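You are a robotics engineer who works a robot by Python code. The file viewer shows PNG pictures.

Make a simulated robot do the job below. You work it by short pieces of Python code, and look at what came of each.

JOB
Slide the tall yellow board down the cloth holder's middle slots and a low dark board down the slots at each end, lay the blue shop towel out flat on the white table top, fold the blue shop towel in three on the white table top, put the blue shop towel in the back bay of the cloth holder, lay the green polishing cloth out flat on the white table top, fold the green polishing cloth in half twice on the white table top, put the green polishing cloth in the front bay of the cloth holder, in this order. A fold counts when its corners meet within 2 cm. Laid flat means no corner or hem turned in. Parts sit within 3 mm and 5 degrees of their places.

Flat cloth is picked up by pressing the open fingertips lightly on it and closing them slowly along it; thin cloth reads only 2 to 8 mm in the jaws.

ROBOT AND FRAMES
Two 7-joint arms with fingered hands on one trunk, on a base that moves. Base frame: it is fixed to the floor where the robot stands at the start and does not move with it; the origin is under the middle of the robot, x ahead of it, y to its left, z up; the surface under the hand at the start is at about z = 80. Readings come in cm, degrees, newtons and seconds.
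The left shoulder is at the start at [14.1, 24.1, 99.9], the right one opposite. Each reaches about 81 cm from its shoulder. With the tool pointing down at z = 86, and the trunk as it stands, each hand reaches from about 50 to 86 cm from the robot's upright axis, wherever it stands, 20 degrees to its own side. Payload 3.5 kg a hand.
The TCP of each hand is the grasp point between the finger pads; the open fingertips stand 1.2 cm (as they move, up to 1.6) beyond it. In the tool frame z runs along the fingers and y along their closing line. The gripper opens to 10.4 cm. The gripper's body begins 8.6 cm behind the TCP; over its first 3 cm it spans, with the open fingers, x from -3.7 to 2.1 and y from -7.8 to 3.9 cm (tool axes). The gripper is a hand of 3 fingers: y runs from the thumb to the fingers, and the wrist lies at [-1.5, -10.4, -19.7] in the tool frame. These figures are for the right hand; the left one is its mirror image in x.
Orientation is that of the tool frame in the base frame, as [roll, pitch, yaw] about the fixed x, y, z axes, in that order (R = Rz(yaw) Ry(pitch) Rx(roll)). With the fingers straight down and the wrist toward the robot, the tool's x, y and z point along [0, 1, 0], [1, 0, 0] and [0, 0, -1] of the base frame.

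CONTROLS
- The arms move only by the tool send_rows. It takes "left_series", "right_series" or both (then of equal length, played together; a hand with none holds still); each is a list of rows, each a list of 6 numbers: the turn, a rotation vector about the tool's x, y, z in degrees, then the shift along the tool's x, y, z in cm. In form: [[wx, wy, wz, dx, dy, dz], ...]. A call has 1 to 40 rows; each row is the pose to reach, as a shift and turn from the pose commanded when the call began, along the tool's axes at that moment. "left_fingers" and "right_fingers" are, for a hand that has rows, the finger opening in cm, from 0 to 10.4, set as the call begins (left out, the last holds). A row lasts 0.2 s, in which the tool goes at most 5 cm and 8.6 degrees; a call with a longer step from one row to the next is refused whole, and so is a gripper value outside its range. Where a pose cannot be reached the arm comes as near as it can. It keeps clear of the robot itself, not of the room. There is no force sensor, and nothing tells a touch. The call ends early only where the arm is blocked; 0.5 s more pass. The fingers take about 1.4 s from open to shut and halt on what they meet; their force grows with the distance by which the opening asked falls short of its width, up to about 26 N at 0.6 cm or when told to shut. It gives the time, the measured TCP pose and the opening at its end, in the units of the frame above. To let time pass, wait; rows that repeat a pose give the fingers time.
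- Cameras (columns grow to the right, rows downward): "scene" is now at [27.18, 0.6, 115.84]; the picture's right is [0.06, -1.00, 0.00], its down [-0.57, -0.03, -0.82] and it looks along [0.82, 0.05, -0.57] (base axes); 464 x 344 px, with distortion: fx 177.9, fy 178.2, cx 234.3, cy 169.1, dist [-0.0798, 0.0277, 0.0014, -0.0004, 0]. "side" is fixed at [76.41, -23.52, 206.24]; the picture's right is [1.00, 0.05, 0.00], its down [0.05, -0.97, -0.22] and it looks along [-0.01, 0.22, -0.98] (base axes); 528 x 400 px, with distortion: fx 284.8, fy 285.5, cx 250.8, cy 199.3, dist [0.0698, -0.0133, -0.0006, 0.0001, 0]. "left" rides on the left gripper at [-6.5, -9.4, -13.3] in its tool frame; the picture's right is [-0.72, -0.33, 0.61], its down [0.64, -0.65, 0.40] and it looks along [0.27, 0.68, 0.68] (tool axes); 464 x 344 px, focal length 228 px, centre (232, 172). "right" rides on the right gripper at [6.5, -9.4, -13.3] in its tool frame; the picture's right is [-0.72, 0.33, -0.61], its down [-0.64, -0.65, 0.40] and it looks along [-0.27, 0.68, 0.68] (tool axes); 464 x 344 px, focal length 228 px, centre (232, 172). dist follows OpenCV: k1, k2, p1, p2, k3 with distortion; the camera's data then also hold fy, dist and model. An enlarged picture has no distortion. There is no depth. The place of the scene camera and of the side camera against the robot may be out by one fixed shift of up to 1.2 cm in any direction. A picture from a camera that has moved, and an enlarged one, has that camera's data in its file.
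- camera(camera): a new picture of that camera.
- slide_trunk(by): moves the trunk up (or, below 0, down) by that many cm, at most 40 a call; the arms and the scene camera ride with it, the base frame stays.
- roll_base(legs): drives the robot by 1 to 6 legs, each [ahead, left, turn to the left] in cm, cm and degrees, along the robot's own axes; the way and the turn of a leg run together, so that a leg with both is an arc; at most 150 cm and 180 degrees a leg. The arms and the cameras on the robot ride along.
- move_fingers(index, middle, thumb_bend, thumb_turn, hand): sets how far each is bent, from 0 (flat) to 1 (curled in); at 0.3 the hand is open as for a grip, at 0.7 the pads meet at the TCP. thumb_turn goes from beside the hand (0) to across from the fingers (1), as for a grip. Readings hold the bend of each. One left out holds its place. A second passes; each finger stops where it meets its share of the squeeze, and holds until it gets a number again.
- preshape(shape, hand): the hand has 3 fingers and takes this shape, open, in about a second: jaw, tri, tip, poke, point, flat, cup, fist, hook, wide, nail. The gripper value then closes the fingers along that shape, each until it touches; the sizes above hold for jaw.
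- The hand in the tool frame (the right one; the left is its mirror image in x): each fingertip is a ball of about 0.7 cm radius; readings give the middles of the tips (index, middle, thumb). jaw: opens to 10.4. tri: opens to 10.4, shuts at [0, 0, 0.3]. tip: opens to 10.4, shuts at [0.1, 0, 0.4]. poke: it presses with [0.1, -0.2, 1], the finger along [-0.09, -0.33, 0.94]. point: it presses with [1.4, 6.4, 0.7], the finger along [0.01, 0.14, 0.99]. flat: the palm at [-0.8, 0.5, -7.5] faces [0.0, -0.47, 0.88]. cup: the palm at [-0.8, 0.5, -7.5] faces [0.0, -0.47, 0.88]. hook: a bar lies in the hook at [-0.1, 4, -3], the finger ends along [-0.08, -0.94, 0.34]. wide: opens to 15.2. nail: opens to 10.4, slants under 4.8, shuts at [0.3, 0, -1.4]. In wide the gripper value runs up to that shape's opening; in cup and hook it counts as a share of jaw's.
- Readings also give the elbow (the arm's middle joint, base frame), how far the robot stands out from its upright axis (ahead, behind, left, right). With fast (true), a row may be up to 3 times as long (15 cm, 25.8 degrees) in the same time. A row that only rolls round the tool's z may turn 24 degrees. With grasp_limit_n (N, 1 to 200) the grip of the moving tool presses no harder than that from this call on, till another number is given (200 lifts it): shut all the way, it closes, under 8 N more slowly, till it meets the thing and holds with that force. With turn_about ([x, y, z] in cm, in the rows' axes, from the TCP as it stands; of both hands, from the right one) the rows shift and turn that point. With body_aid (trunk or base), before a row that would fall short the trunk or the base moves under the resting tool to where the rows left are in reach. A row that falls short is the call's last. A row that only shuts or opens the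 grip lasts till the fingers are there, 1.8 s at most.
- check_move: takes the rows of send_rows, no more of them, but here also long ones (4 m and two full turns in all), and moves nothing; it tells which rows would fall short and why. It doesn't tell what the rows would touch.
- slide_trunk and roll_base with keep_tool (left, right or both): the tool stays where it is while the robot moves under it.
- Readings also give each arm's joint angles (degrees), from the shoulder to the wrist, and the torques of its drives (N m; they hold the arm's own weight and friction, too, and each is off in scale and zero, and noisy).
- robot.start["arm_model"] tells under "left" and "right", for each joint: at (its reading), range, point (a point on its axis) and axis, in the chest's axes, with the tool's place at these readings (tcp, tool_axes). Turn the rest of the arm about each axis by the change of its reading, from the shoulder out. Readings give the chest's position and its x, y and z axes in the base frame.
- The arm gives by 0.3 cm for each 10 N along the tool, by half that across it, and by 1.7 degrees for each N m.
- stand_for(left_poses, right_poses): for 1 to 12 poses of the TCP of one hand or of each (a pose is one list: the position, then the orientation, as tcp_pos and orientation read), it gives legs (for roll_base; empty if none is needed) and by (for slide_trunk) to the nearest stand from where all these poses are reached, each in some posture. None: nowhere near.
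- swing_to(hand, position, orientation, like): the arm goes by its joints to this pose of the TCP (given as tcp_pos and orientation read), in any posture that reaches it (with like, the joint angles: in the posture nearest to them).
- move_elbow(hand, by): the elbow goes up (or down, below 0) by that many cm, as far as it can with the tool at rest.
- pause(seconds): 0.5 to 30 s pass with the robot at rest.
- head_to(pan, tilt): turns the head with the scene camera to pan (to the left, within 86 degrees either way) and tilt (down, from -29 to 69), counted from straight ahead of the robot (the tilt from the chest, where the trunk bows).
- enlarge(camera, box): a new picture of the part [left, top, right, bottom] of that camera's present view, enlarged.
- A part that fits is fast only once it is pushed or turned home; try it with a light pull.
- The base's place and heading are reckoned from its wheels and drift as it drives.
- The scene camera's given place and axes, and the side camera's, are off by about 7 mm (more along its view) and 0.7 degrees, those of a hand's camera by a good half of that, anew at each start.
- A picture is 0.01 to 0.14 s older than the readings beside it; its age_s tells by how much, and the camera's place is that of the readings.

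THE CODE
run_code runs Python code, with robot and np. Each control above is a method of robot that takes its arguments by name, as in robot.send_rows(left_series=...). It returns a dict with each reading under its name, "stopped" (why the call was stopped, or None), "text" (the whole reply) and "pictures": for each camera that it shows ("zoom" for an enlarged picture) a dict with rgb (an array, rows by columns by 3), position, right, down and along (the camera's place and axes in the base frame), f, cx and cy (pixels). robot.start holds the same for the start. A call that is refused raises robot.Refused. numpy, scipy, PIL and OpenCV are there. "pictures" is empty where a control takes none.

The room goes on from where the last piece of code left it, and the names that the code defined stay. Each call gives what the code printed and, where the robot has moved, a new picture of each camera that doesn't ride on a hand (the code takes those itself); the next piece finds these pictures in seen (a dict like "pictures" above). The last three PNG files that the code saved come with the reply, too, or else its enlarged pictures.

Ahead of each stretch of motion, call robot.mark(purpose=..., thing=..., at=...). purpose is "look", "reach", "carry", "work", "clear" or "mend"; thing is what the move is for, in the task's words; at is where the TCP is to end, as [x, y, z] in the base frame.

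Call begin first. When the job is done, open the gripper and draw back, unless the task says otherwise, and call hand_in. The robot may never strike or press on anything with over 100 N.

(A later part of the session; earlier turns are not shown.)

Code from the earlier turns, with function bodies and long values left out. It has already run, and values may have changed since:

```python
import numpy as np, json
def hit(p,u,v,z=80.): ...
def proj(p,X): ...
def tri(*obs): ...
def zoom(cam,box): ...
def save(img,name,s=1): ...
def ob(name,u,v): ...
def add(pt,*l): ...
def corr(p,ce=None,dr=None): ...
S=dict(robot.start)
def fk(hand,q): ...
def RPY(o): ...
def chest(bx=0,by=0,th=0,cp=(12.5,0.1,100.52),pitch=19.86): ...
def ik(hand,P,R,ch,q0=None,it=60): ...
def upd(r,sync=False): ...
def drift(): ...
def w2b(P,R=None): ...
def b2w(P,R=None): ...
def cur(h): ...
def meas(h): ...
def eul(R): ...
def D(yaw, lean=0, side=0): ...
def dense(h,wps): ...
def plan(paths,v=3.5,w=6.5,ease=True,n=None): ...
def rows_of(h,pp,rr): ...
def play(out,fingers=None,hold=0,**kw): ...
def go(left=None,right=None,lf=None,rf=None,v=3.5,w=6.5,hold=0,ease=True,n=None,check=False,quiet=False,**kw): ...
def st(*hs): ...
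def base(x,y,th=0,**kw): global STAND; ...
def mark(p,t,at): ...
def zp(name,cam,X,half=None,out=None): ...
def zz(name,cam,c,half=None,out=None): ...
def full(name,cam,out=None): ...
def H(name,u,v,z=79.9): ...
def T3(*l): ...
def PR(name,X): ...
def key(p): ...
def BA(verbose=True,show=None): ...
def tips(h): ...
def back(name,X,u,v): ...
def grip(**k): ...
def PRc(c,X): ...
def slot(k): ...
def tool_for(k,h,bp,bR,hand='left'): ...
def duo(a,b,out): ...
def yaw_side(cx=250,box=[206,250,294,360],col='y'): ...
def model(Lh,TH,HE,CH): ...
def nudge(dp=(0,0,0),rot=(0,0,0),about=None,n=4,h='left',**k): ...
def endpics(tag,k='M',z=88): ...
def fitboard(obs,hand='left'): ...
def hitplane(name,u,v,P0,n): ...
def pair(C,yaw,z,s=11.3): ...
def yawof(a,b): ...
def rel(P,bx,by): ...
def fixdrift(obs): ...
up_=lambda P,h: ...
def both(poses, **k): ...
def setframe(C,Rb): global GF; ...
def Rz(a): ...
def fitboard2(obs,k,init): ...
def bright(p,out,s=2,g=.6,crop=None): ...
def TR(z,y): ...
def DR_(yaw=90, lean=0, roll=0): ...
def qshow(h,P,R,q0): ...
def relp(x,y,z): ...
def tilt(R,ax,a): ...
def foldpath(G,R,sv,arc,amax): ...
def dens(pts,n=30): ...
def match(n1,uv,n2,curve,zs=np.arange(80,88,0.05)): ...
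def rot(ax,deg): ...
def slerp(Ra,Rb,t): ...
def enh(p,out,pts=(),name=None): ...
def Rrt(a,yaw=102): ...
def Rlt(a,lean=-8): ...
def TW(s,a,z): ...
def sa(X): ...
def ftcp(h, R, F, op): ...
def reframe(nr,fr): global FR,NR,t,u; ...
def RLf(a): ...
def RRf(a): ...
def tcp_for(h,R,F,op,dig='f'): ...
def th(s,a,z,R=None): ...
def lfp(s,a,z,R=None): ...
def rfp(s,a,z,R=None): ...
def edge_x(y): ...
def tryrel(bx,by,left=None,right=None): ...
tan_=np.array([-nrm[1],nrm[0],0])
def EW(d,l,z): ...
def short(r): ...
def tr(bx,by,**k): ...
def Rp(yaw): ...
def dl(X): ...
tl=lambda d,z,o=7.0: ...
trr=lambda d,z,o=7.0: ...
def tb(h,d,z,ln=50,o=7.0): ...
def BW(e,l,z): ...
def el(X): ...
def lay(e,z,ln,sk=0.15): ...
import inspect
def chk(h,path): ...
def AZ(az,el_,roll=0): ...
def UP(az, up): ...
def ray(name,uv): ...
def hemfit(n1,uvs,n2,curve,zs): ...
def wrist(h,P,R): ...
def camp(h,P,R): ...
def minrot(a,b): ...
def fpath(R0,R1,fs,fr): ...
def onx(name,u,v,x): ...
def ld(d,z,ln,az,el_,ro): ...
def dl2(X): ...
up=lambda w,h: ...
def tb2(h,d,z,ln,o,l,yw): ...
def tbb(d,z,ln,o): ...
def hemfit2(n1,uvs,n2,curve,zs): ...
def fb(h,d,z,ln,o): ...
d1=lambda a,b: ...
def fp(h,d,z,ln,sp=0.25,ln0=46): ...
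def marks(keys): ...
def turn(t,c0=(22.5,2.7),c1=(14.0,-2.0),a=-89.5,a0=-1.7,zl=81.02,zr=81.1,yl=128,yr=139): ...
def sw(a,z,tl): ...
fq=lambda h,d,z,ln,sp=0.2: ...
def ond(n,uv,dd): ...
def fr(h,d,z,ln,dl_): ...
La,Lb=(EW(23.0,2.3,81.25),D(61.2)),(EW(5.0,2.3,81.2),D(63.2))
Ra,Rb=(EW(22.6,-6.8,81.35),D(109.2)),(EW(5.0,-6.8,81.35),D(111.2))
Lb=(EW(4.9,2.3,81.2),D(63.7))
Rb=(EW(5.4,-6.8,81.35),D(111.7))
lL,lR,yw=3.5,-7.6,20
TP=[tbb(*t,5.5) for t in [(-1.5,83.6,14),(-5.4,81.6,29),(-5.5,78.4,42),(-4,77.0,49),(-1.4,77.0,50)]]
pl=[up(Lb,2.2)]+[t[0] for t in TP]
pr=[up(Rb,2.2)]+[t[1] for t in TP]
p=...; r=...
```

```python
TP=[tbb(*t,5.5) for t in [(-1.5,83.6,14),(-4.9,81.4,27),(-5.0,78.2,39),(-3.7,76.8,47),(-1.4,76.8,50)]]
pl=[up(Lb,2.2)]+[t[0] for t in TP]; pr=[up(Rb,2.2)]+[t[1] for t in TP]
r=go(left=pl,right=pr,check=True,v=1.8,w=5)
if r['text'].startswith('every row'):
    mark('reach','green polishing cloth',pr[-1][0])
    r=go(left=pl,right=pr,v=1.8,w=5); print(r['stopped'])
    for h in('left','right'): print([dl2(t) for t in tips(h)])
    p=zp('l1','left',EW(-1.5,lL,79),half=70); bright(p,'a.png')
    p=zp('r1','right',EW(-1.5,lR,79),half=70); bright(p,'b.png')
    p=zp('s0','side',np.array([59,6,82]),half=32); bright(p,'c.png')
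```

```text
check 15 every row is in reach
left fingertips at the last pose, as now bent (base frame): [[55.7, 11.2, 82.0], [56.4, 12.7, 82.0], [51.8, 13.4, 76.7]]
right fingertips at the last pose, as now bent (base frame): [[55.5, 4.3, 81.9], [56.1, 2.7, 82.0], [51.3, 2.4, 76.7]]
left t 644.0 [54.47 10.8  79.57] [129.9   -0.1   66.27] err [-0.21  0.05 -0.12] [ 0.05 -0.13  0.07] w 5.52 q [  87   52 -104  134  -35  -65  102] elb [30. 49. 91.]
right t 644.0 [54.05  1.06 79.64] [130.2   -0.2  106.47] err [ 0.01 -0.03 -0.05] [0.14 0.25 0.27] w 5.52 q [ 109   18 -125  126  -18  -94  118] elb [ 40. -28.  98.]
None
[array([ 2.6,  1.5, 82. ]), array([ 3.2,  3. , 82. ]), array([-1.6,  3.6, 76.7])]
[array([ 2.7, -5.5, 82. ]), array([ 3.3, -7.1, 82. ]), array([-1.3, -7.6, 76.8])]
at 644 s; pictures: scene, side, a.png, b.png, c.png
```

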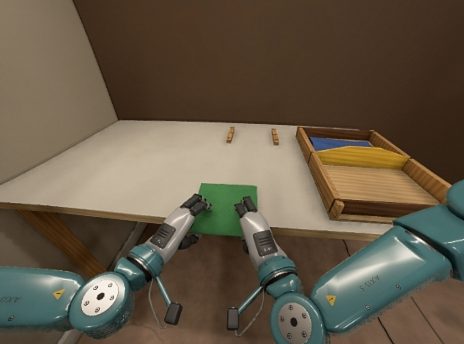

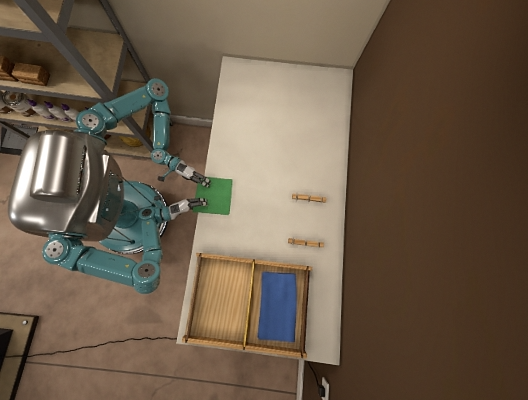

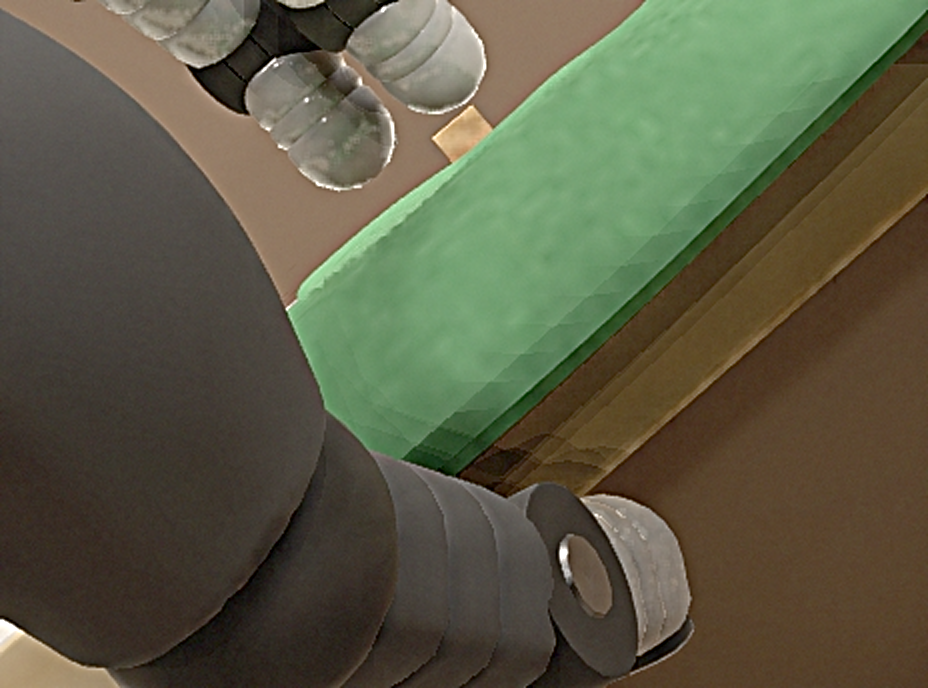

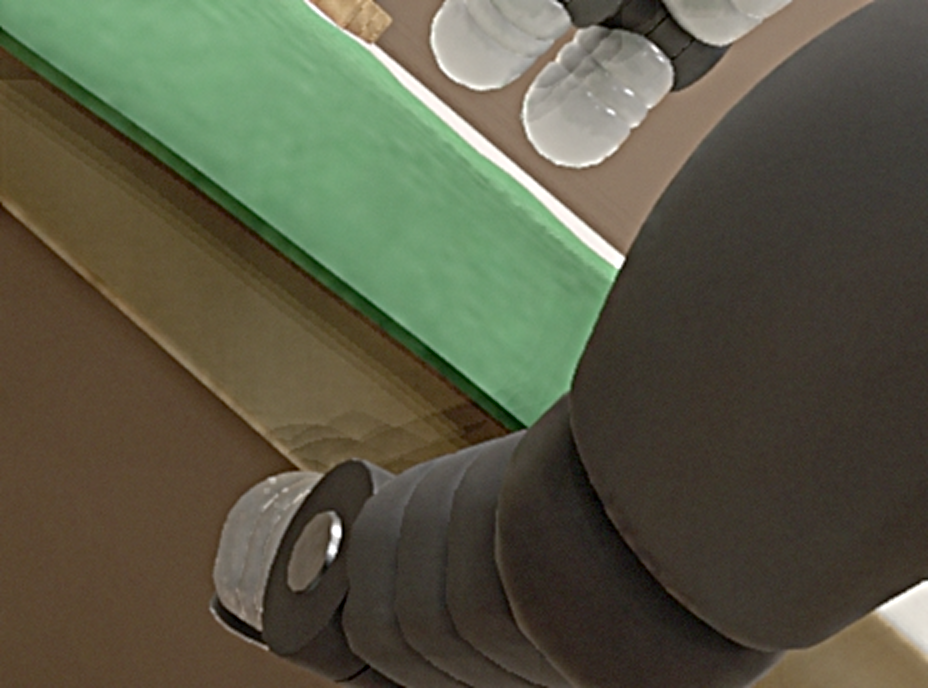

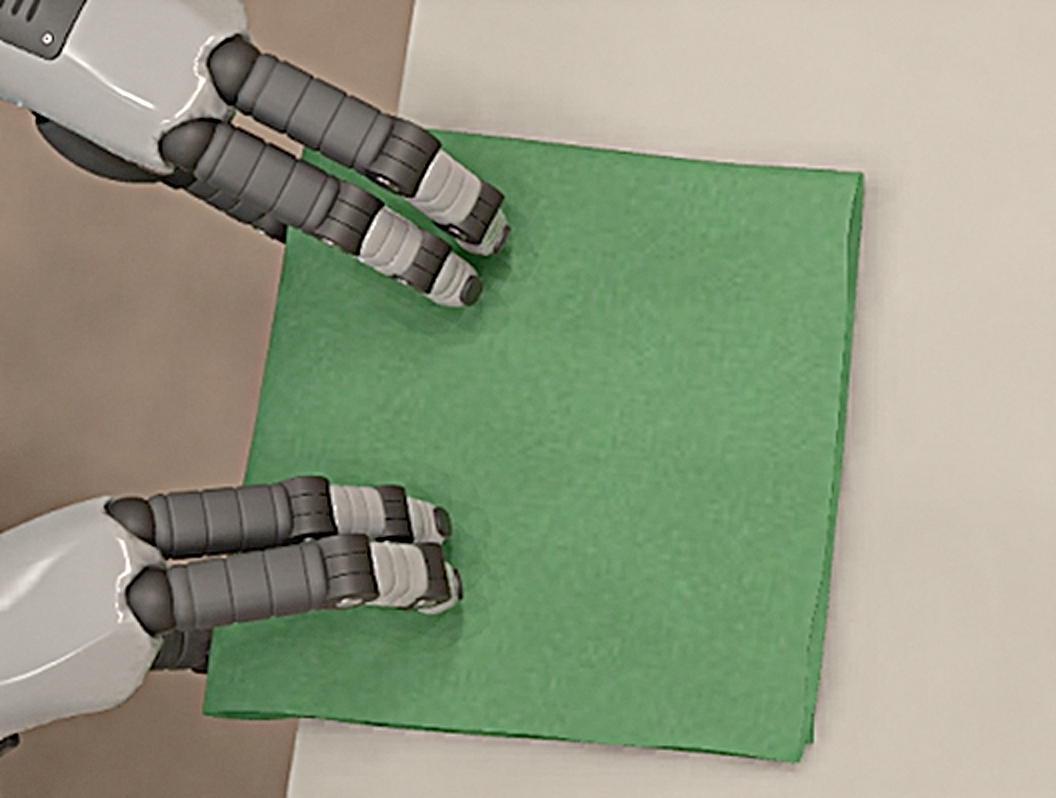

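```python
TL=[tb('left',*t,5.5) for t in [(-1.2,77.6,50),(-1.35,78.8,50),(-1.4,79.8,50)]]
TRr=[tb('right',*t,5.5) for t in [(-1.35,77.6,50),(-1.4,78.8,50),(-1.4,79.7,50)]]
r=go(left=TL,right=TRr,n=5,quiet=True); print(r['stopped'])
r=go(left=[tb('left',-1.45,80.0,50,2.7)],right=[tb('right',-1.45,79.9,50,2.7)],lf=2.7,rf=2.7,n=2,ease=False,quiet=True); print(r['stopped'])
r=go(left=[tb('left',-1.4,80.55,50,0)],right=[tb('right',-1.4,80.4,50,0)],lf=0,rf=0,n=2,hold=2,ease=False); print(r['stopped'])
for h in('left','right'): print([dl2(t) for t in tips(h)],S[h+'_bend'])
p=zp('l1','left',EW(-1.5,lL,80.5),half=70); bright(p,'a.png')
p=zp('r1','right',EW(-1.5,lR,80.5),half=70); bright(p,'b.png')
p=zp('s0','side',np.array([59,6,82]),half=32); bright(p,'c.png')
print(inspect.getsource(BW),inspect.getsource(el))
```

```text
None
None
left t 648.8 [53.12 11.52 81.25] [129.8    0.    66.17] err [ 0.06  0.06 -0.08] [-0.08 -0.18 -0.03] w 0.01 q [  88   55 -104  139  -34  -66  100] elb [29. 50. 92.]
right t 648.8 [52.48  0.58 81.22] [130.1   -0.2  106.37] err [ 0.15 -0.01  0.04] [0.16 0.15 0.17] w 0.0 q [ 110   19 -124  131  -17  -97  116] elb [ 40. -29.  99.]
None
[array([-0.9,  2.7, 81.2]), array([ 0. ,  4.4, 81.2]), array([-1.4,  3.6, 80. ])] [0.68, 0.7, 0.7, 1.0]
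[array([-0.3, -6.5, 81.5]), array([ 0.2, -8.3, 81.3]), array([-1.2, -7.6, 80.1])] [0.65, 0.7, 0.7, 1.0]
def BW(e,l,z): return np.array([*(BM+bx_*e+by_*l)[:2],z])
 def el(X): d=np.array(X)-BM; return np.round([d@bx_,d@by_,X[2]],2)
at 649 s; pictures: scene, side, a.png, b.png, c.png
```

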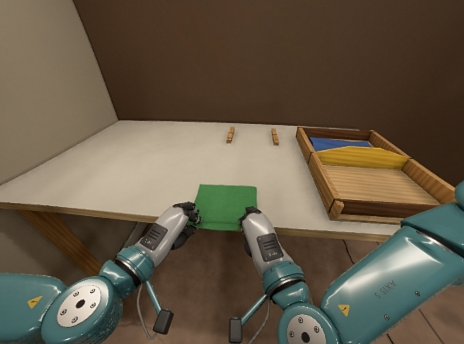

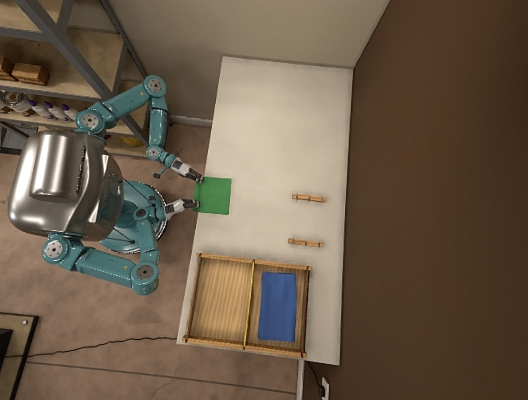

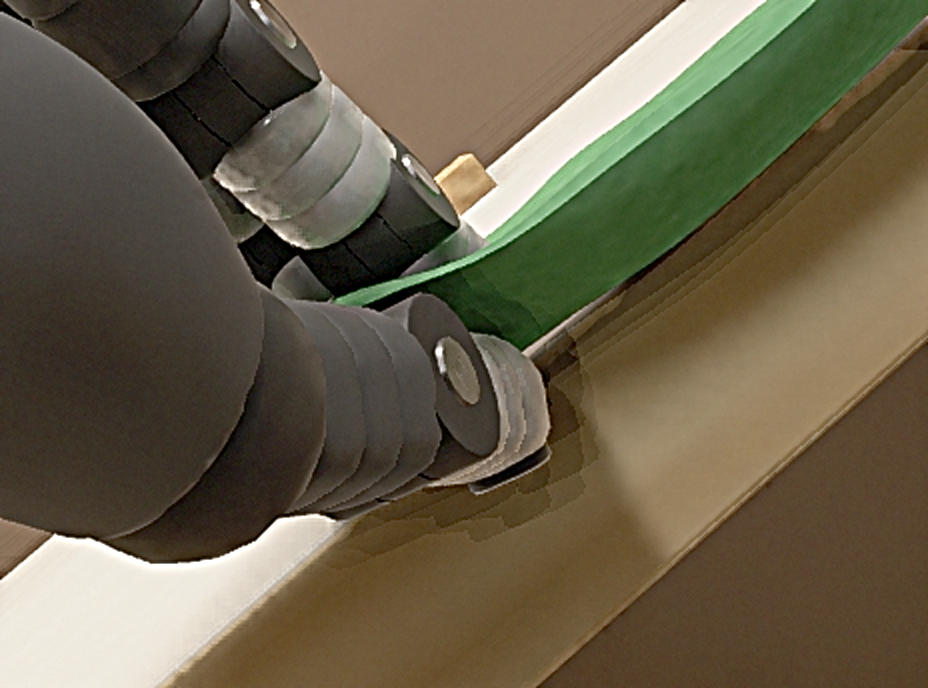

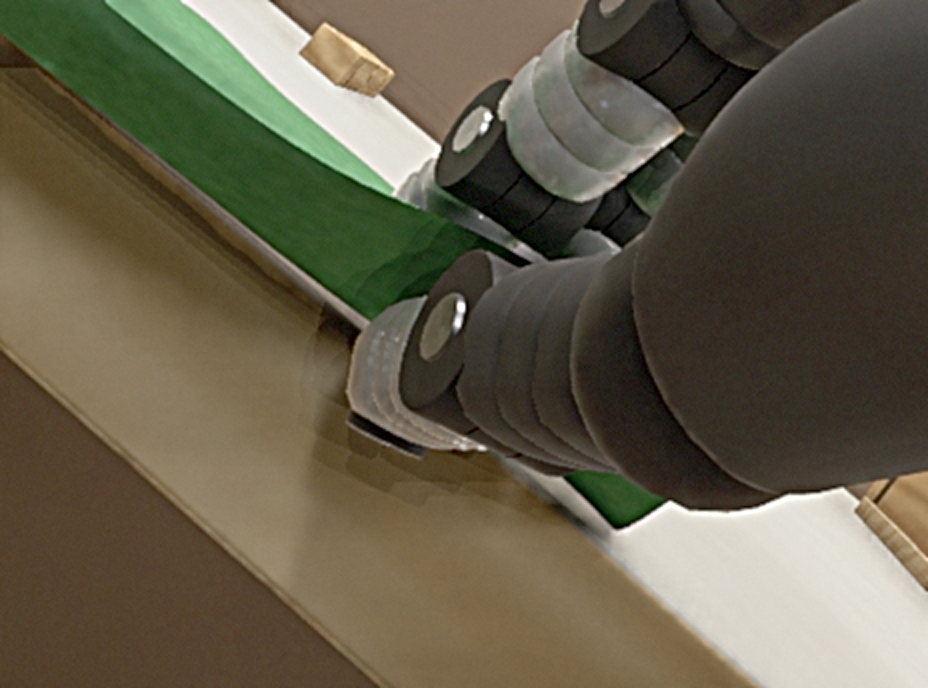

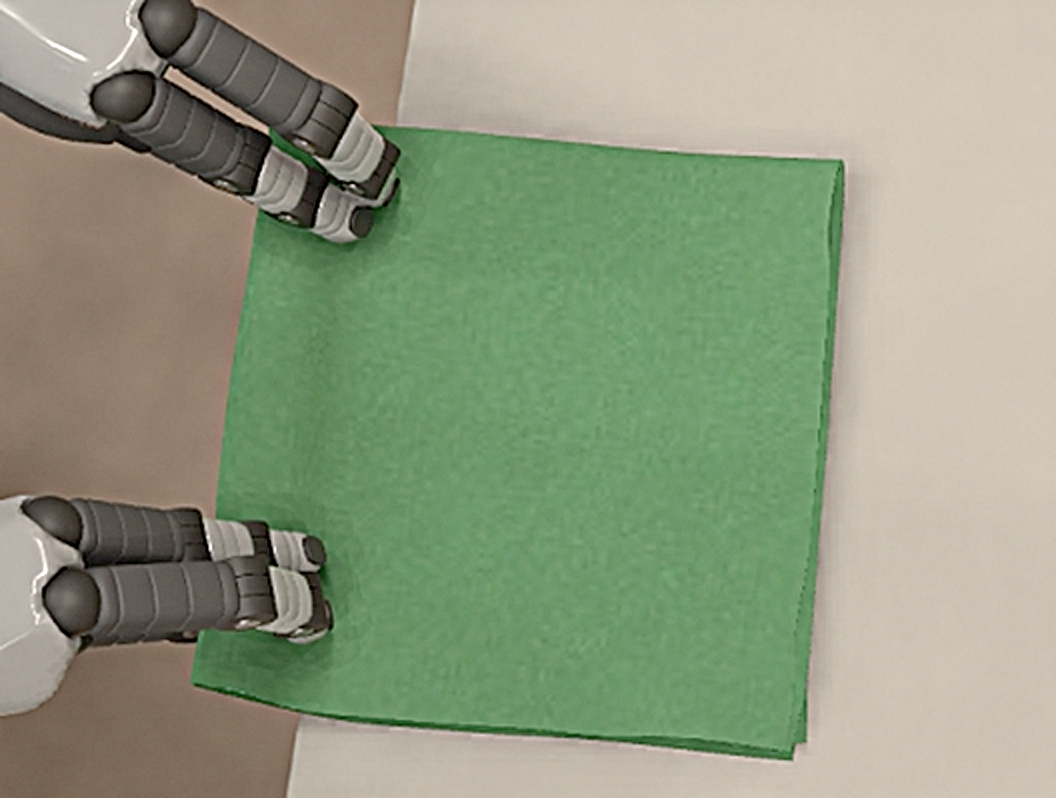

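```python
G0={h:cur(h) for h in('left','right')}; l0={h:dl(G0[h][0])[1] for h in G0}; print({h:dl2(G0[h][0]) for h in G0})
fq=lambda h,d,z,ln,sp=0.15: fp(h,d,z,ln,sp,50)
F1=[(0.3,85.3,44),(4.0,90.3,35),(9,96,27),(12.5,104,22)]
pl=[fq('left',*f) for f in F1]; pr=[fq('right',*f) for f in F1]
hw=(l0['left']-l0['right'])/2+0.15; Rz=rot([0,0,1],-0.23)
def layg(e,z,ln,sp=0,lc=0.0):
    return tuple((BW(e,lc+s*(hw+sp),z),Rz@rot(tan_,50-ln)@G0[h][1]) for h,s in(('left',1),('right',-1)))
WL=[layg(-4,101,20),layg(-2.8,96.3,20),layg(-7,91.5,22),layg(-12,86.8,24),layg(-16,83.6,24)]
print(tr(-1,-37.5,left=[w[0] for w in WL],right=[w[1] for w in WL]))
r=go(left=pl,right=pr,check=True)
if r['text'].startswith('every row'):
    mark('carry','green polishing cloth',WL[-1][1][0])
    r=go(left=pl,right=pr,v=2.4); print(r['stopped'])
    p=zp('c0','scene',EW(12.5,-2,96),half=75); bright(p,'a.png')
    p=full('l0','left'); bright(p,'b.png')
    p=zp('s0','side',EW(12.5,-2,92),half=25); bright(p,'c.png')
```

```text
{'left': array([-1.1,  3.4, 81.3]), 'right': array([-1.1, -7.5, 81.2])}
every row is in reach
check 10 every row is in reach
left fingertips at the last pose, as now bent (base frame): [[65.8, 12.6, 103.7], [66.5, 13.8, 103.5], [64.8, 13.3, 103.1]]
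right fingertips at the last pose, as now bent (base frame): [[65.8, 2.4, 103.8], [66.0, 1.0, 103.4], [64.5, 1.7, 103.1]]
left t 652.7 [ 66.56  10.54 103.78] [156.5    9.5   68.27] err [-0.07 -0.16 -0.22] [-0.26  0.05 -0.11] w 0.01 q [134  40 -91  96  73 -52  54] elb [ 34.  44. 111.]
right t 652.7 [ 65.88  -0.26 103.93] [156.6   -9.7  104.07] err [-0.02  0.19 -0.07] [0.43 0.16 0.06] w 0.0 q [140  24 -99  92  68 -54  72] elb [ 36. -31. 114.]
None
at 654 s; pictures: scene, side, a.png, b.png, c.png
```

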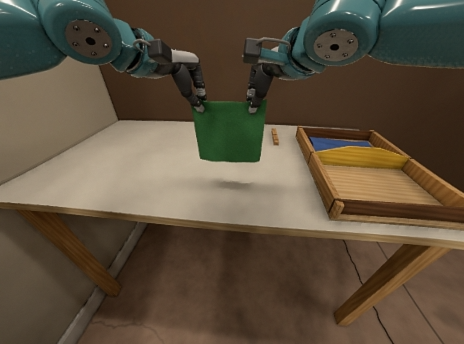

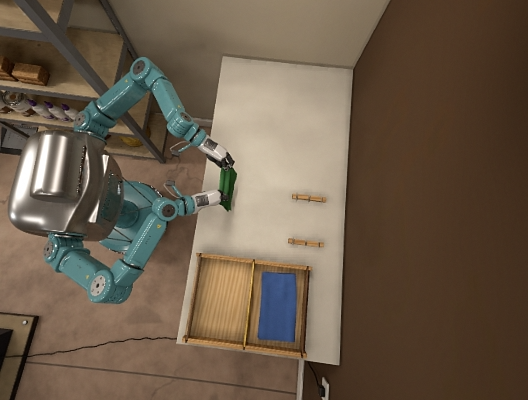

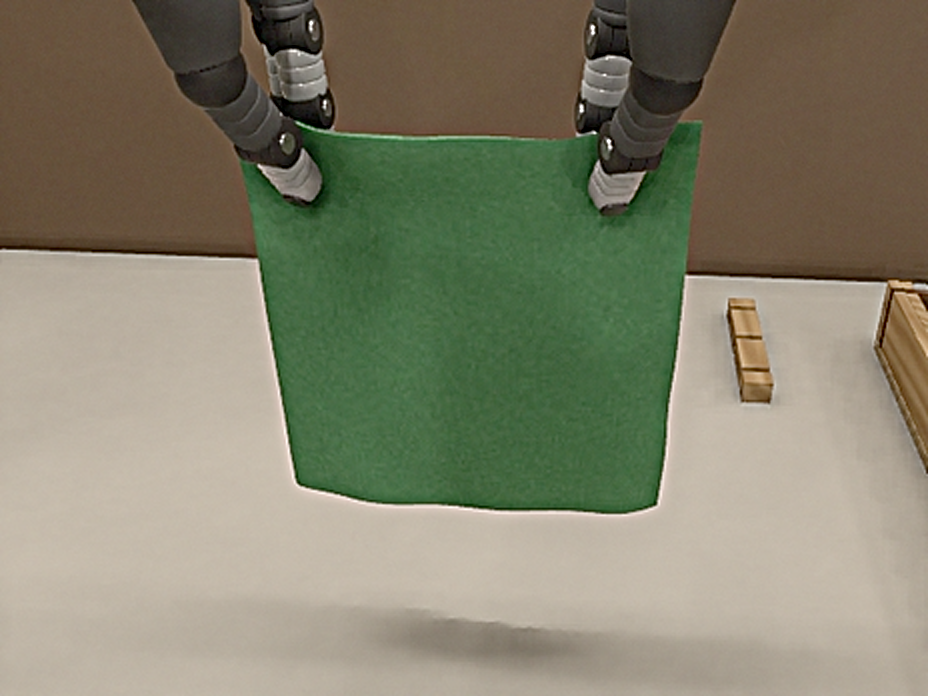

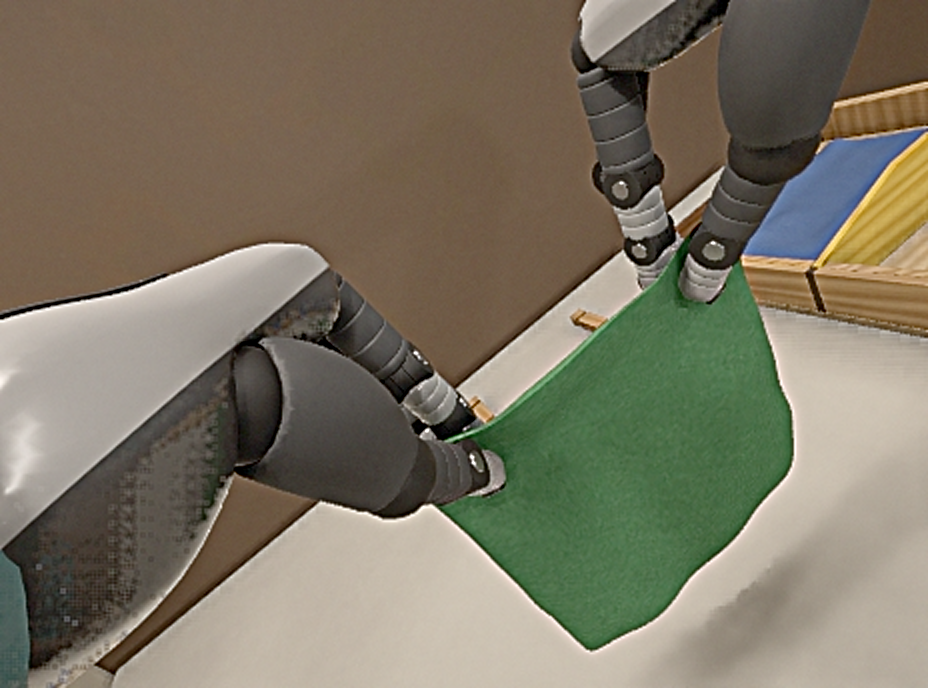

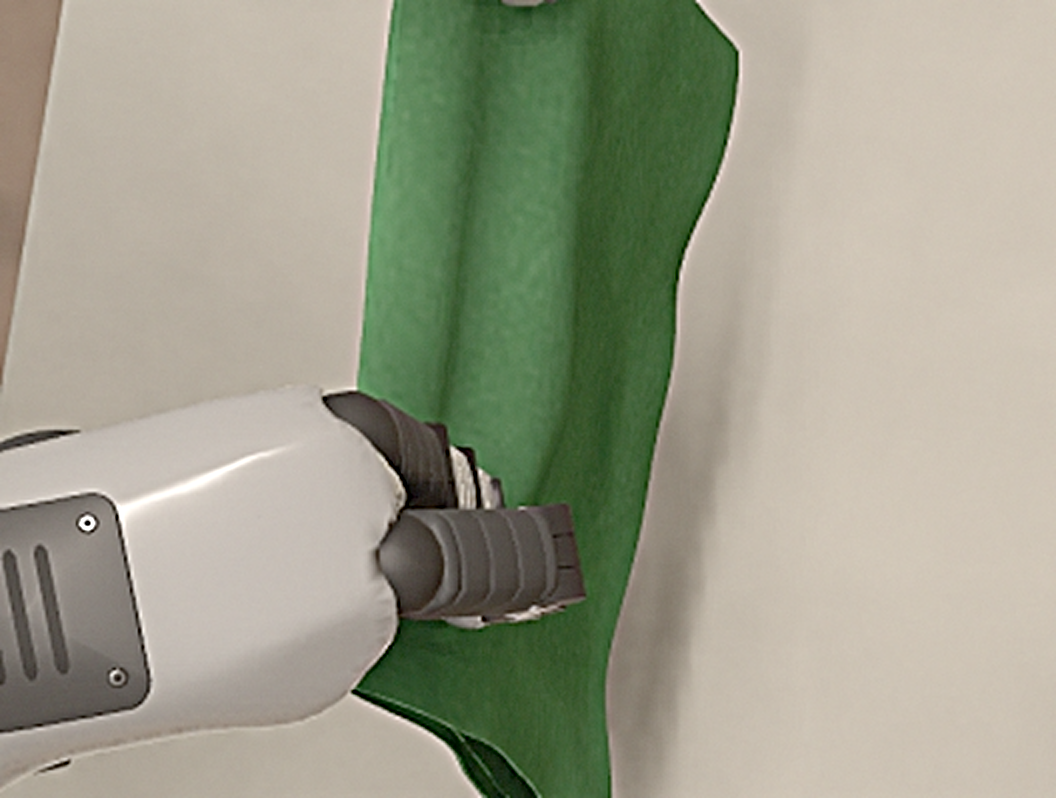

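```python
print(ond('c0',(480,510),14),[dl2(H('s0',*uv,z=89.6)) for uv in ((738,55),(675,330),(608,700))])
r=base(-1.5,-39.5,0); print(r['stopped']); st()
print({h:el(meas(h)[0]) for h in G0})
marks(['LF','RF','LM'])
```

```text
[14.   -2.35 87.57] [array([15.6,  6.2, 89.6]), array([15. ,  0.4, 89.6]), array([14.7, -7.3, 89.6])]
base [-0.55, -38.87, 0.5] chest [11.53, -38.7, 100.85]
None
left t 656.6 [ 67.48 -30.72 103.92] [156.4    9.6   68.87] err [0. 0. 0.] [0. 0. 0.] w 0.01 q [134  40 -91  96  73 -52  54] elb [ 36.   2. 111.]
right t 656.6 [ 66.96 -41.63 103.86] [156.6   -9.7  104.67] err [0. 0. 0.] [0. 0. 0.] w 0.0 q [140  24 -99  92  68 -54  72] elb [ 39. -73. 114.]
{'left': array([-10.62,   7.23, 103.92]), 'right': array([-10.38,  -3.68, 103.86])}
LF 469.05081617170504 347.5954547194194
RF 453.87560887146606 344.32998172332043
LM 457.6834108388489 354.86000378381874
at 657 s; pictures: scene, side, a.png, b.png, c.png
```

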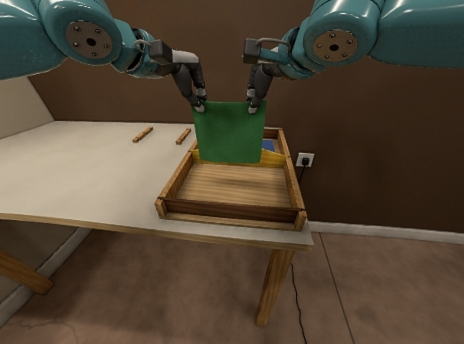

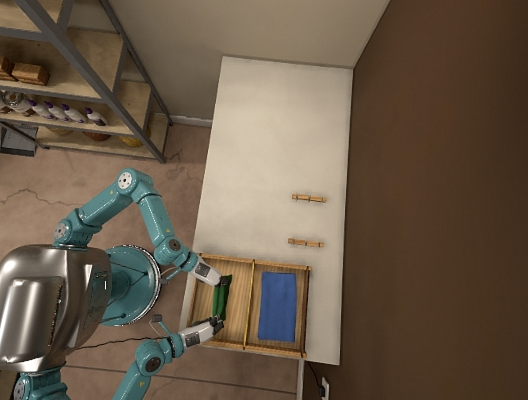

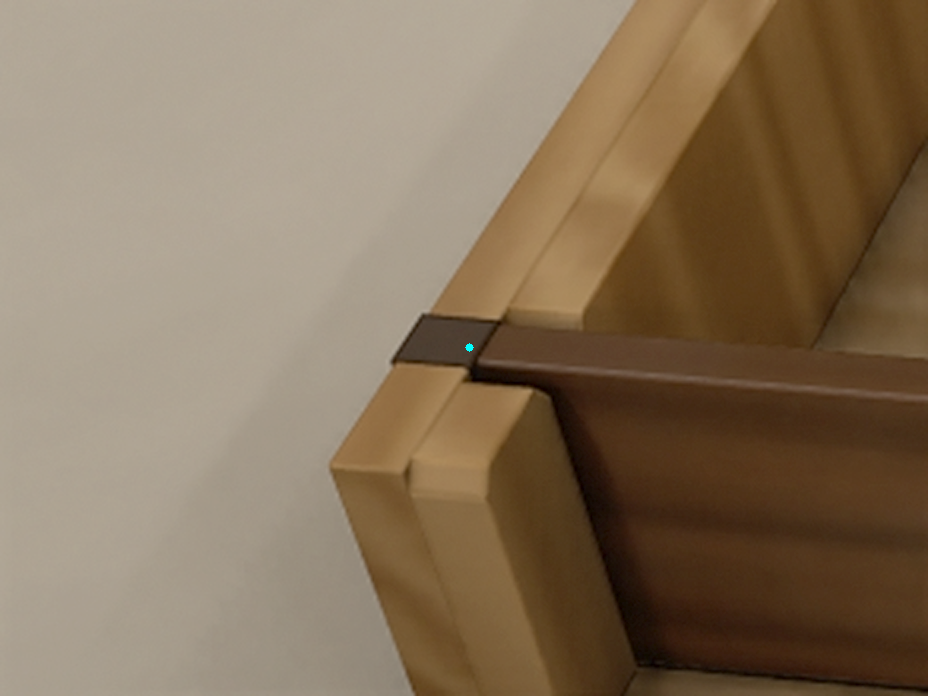

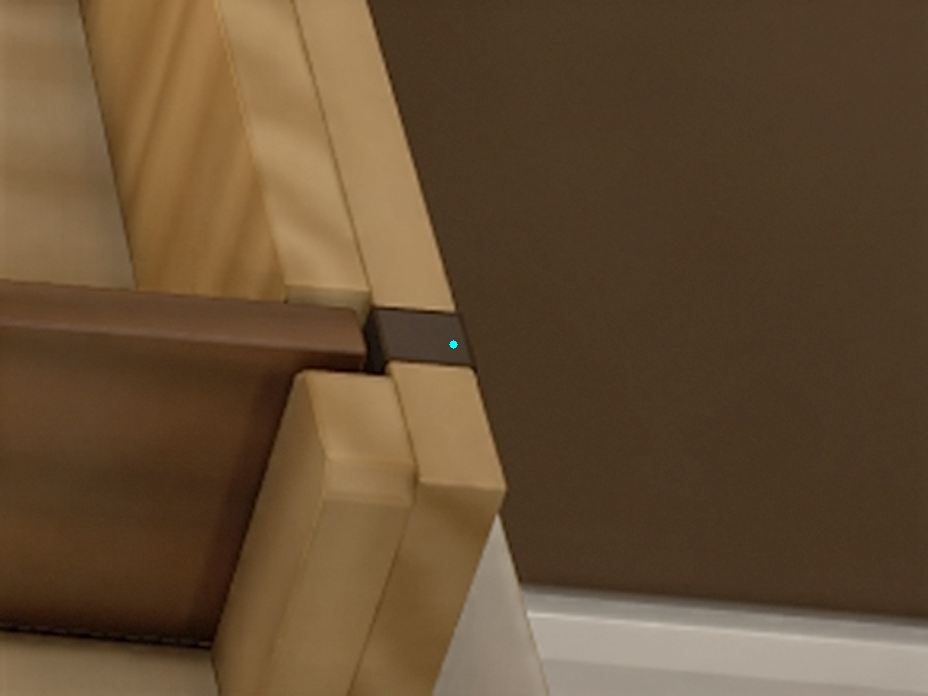

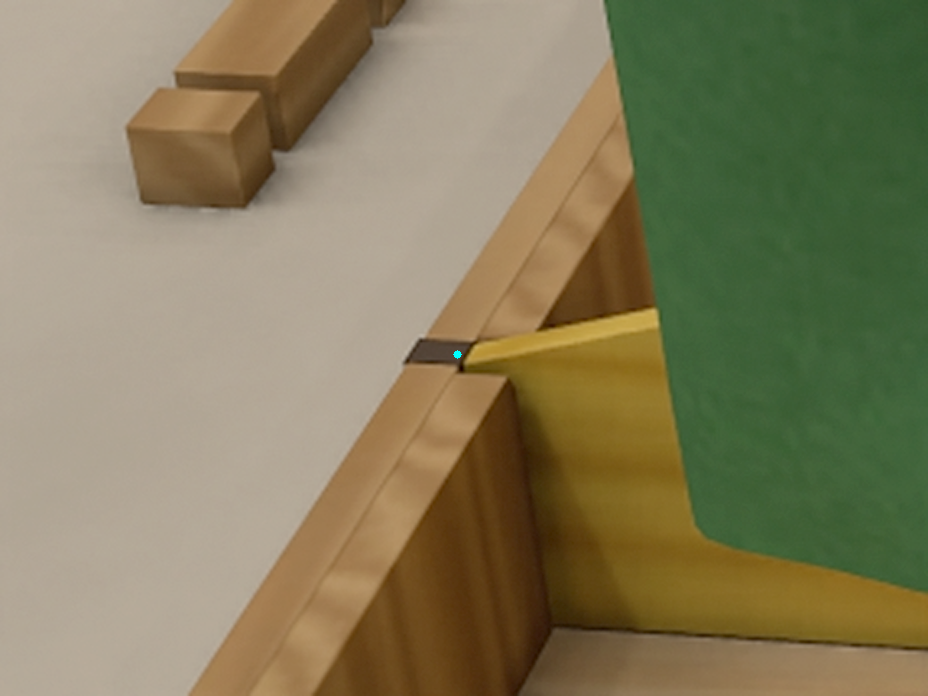

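```python
fixdrift([('LF','mLF',445,341),('RF','mRF',423,338),('LM','mLM',439,352)])
WL=[layg(-6.2,102,21),layg(-4.3,96.6,19)]
r=go(left=[w[0] for w in WL],right=[w[1] for w in WL],v=1.8); print(r['stopped'])
print({h:el(meas(h)[0]) for h in G0})
p=zp('c0','scene',BW(-5,0,88),half=55); bright(p,'a.png')
p=full('l0','left'); bright(p,'b.png')
p=zp('s0','side',BW(-5,0,85),half=32); bright(p,'c.png')
```

```text
drift [ 0.6  -2.33 -1.53] [ 0.1  0.9 -0.6 -0.3  0.8  0.  -0.1 -0.3  0. ]
left t 659.4 [ 73.74 -33.    96.51] [159.3   10.2   68.17] err [ 0.07 -0.2  -0.09] [-0.1  -0.12 -0.45] w 0.01 q [125  31 -94  81  74 -44  46] elb [ 40.  -1. 107.]
right t 659.4 [ 72.92 -43.8   96.72] [159.1  -10.   103.07] err [0.03 0.16 0.12] [-0.06 -0.37 -0.29] w 0.0 q [ 131   22 -101   81   66  -47   67] elb [ 41. -72. 110.]
None
{'left': array([-4.22,  5.4 , 96.51]), 'right': array([-4.28, -5.43, 96.72])}
at 660 s; pictures: scene, side, a.png, b.png, c.png
```

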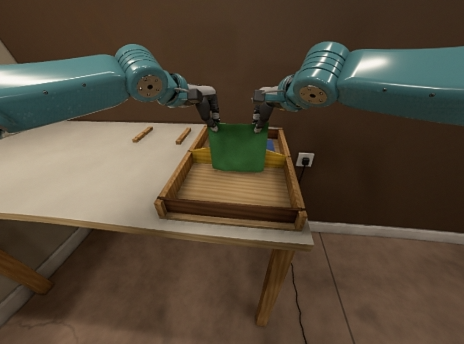

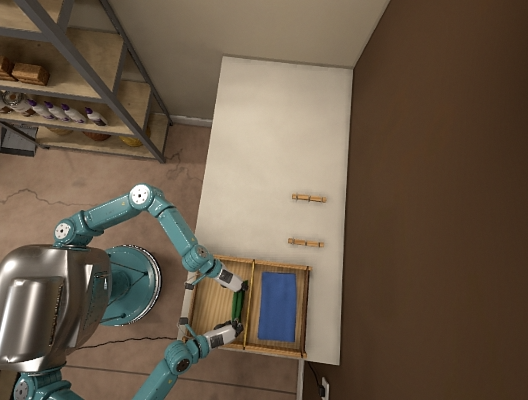

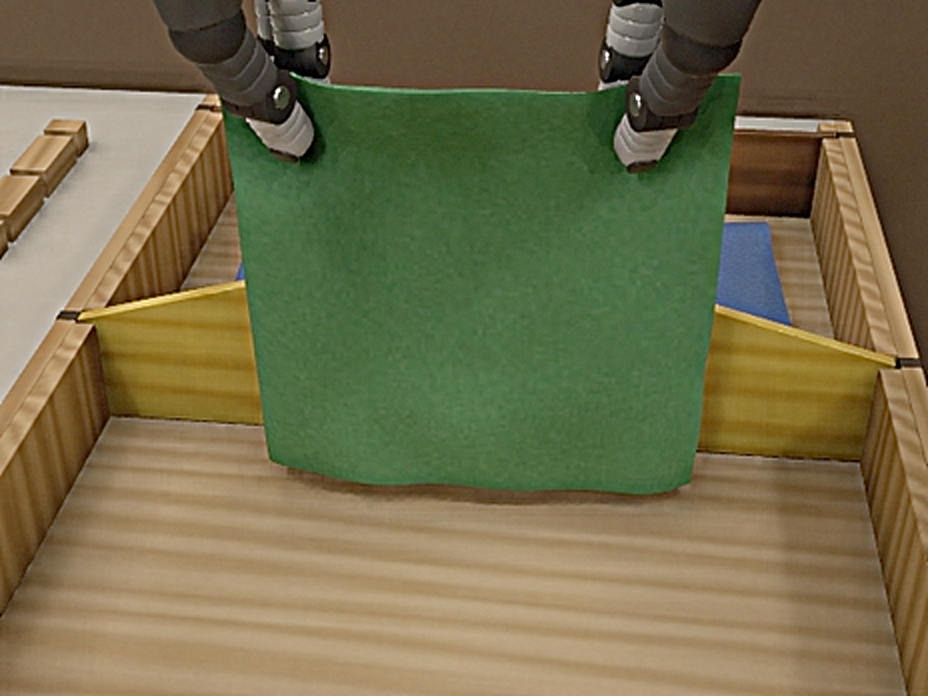

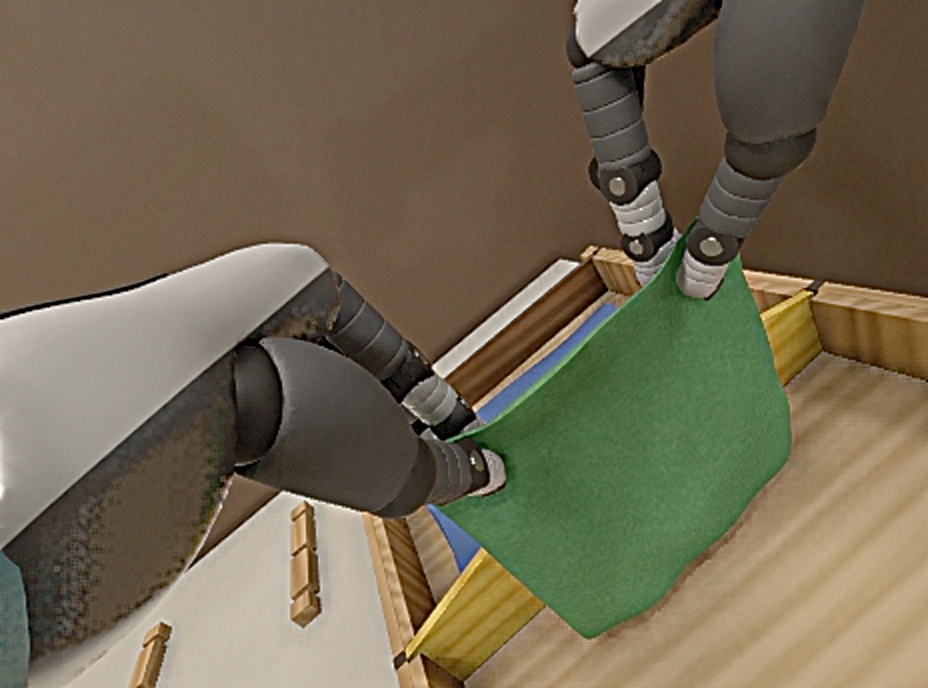

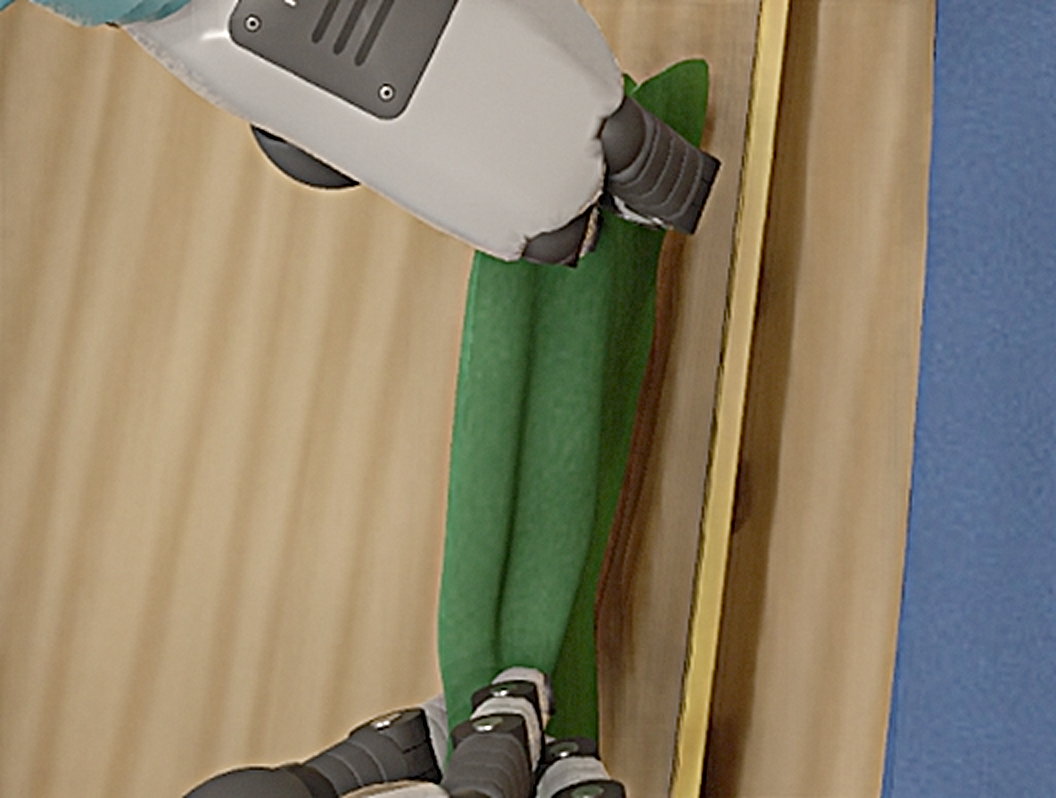

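```python
WL=[layg(-1.7,96.9,14),layg(-1.8,95.7,14),layg(-3.8,94.5,15),layg(-7.2,91.6,15),layg(-11.6,87.4,12),layg(-15.7,83.9,7,0.15)]
r=go(left=[w[0] for w in WL],right=[w[1] for w in WL],check=True)
r=go(left=[w[0] for w in WL[:4]],right=[w[1] for w in WL[:4]],v=1.1); print(r['stopped'])
p=zp('c0','scene',BW(-5,0,85),half=50); bright(p,'a.png')
p=full('l0','left'); bright(p,'b.png')
p=zp('s0','side',BW(-5,0,83),half=32); bright(p,'c.png')
```

```text
check 8 every row is in reach
left fingertips at the last pose, as now bent (base frame): [[62.8, -29.8, 83.6], [63.3, -28.6, 83.3], [61.5, -29.1, 83.3]]
right fingertips at the last pose, as now bent (base frame): [[62.6, -40.3, 83.6], [62.8, -41.6, 83.2], [61.2, -40.9, 83.2]]
left t 662.5 [ 70.89 -32.75  91.6 ] [163.4   11.3   68.97] err [ 0.11 -0.15  0.  ] [ 0.03  0.05 -0.41] w 0.01 q [123  35 -96  89  70 -44  53] elb [ 39.   0. 106.]
right t 662.5 [ 69.97 -43.63  91.77] [163.3  -11.5  102.67] err [-0.02  0.12  0.17] [ 0.19 -0.    0.09] w 0.0 q [ 129   24 -105   89   63  -47   74] elb [ 41. -73. 109.]
None
at 663 s; pictures: scene, side, a.png, b.png, c.png
```

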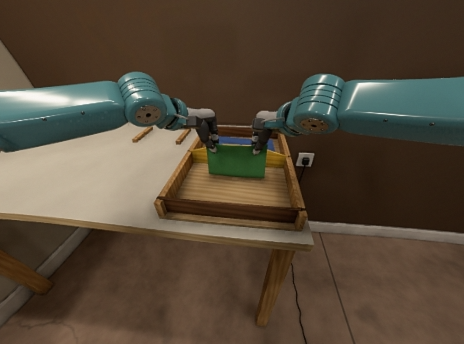

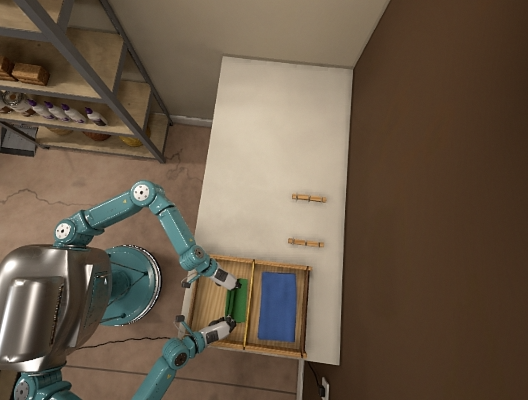

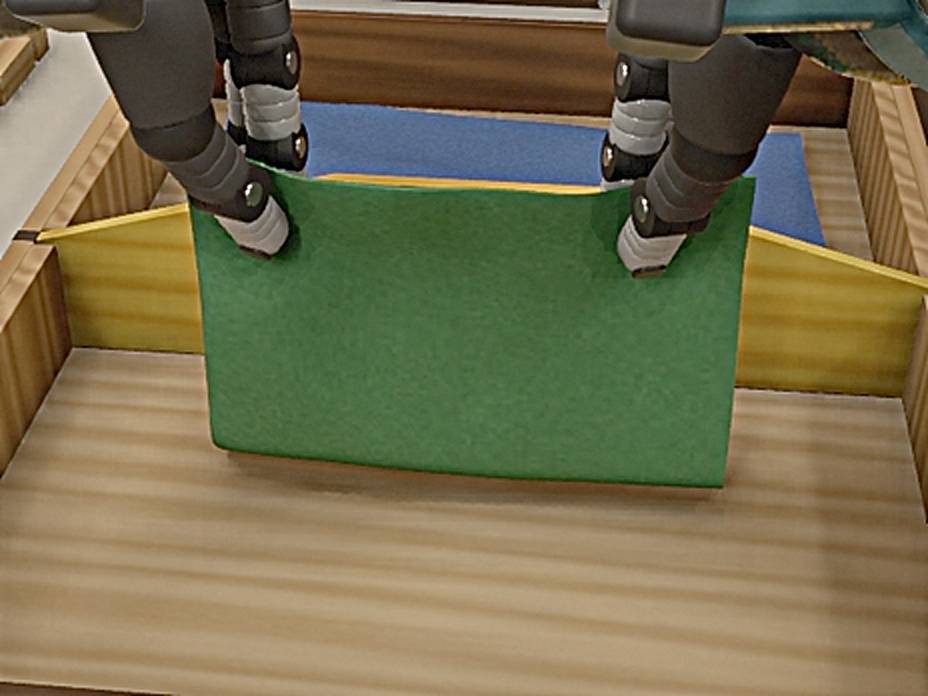

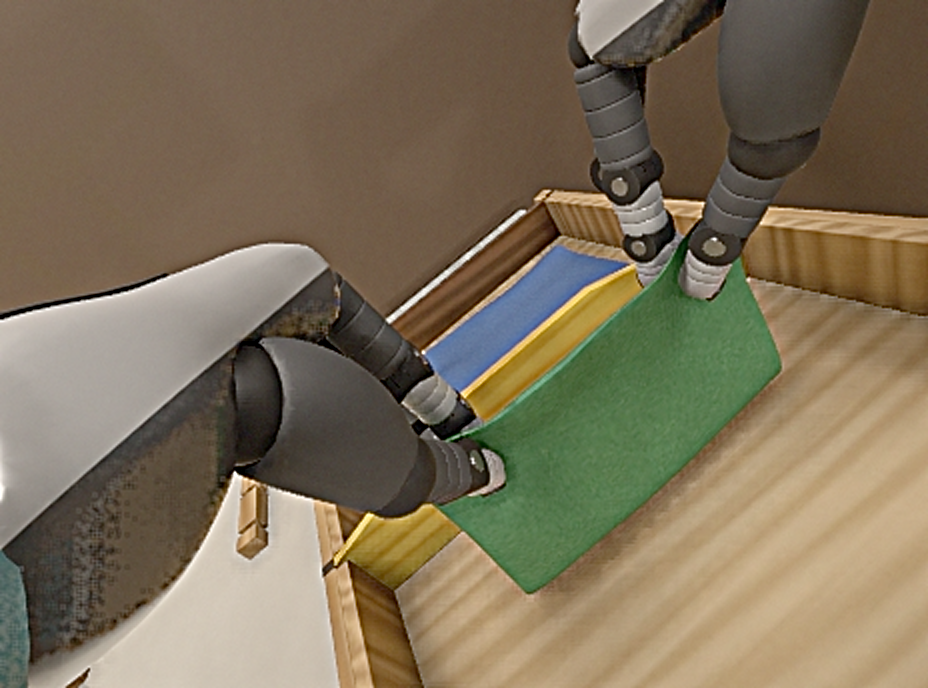

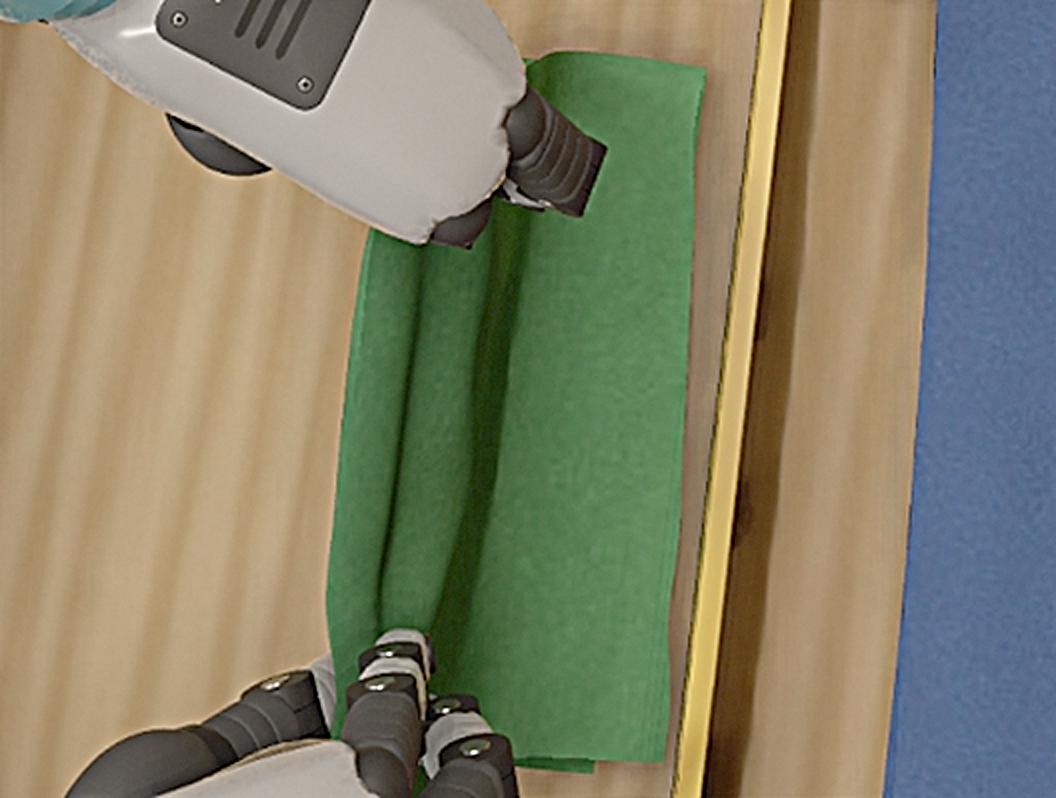

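```python
st()
print([ (np.round(w[0][0],1), np.round(w[1][0],1)) for w in WL])
p=zp('s0','side',BW(-10,0,83),half=32)
bright(p,'a.png')
p=zp('c0','scene',BW(-6,0,83),half=50)
bright(p,'b.png')
```

```text
left t 662.5 [ 70.89 -32.75  91.6 ] [163.4   11.3   68.97] err [ 0.11 -0.15  0.  ] [ 0.03  0.05 -0.41] w 0.01 q [123  35 -96  89  70 -44  53] elb [ 39.   0. 106.]
right t 662.5 [ 69.97 -43.63  91.77] [163.3  -11.5  102.67] err [-0.02  0.12  0.17] [ 0.19 -0.    0.09] w 0.0 q [ 129   24 -105   89   63  -47   74] elb [ 41. -73. 109.]
[(array([ 76.3, -33. ,  96.9]), array([ 75.5, -44.1,  96.9])), (array([ 76.2, -33. ,  95.7]), array([ 75.4, -44.1,  95.7])), (array([ 74.2, -32.8,  94.5]), array([ 73.4, -44. ,  94.5])), (array([ 70.8, -32.6,  91.6]), array([ 70. , -43.8,  91.6])), (array([ 66.4, -32.3,  87.4]), array([ 65.6, -43.4,  87.4])), (array([ 62.3, -31.9,  83.9]), array([ 61.5, -43.3,  83.9]))]
at 663 s; pictures: a.png, b.png
```

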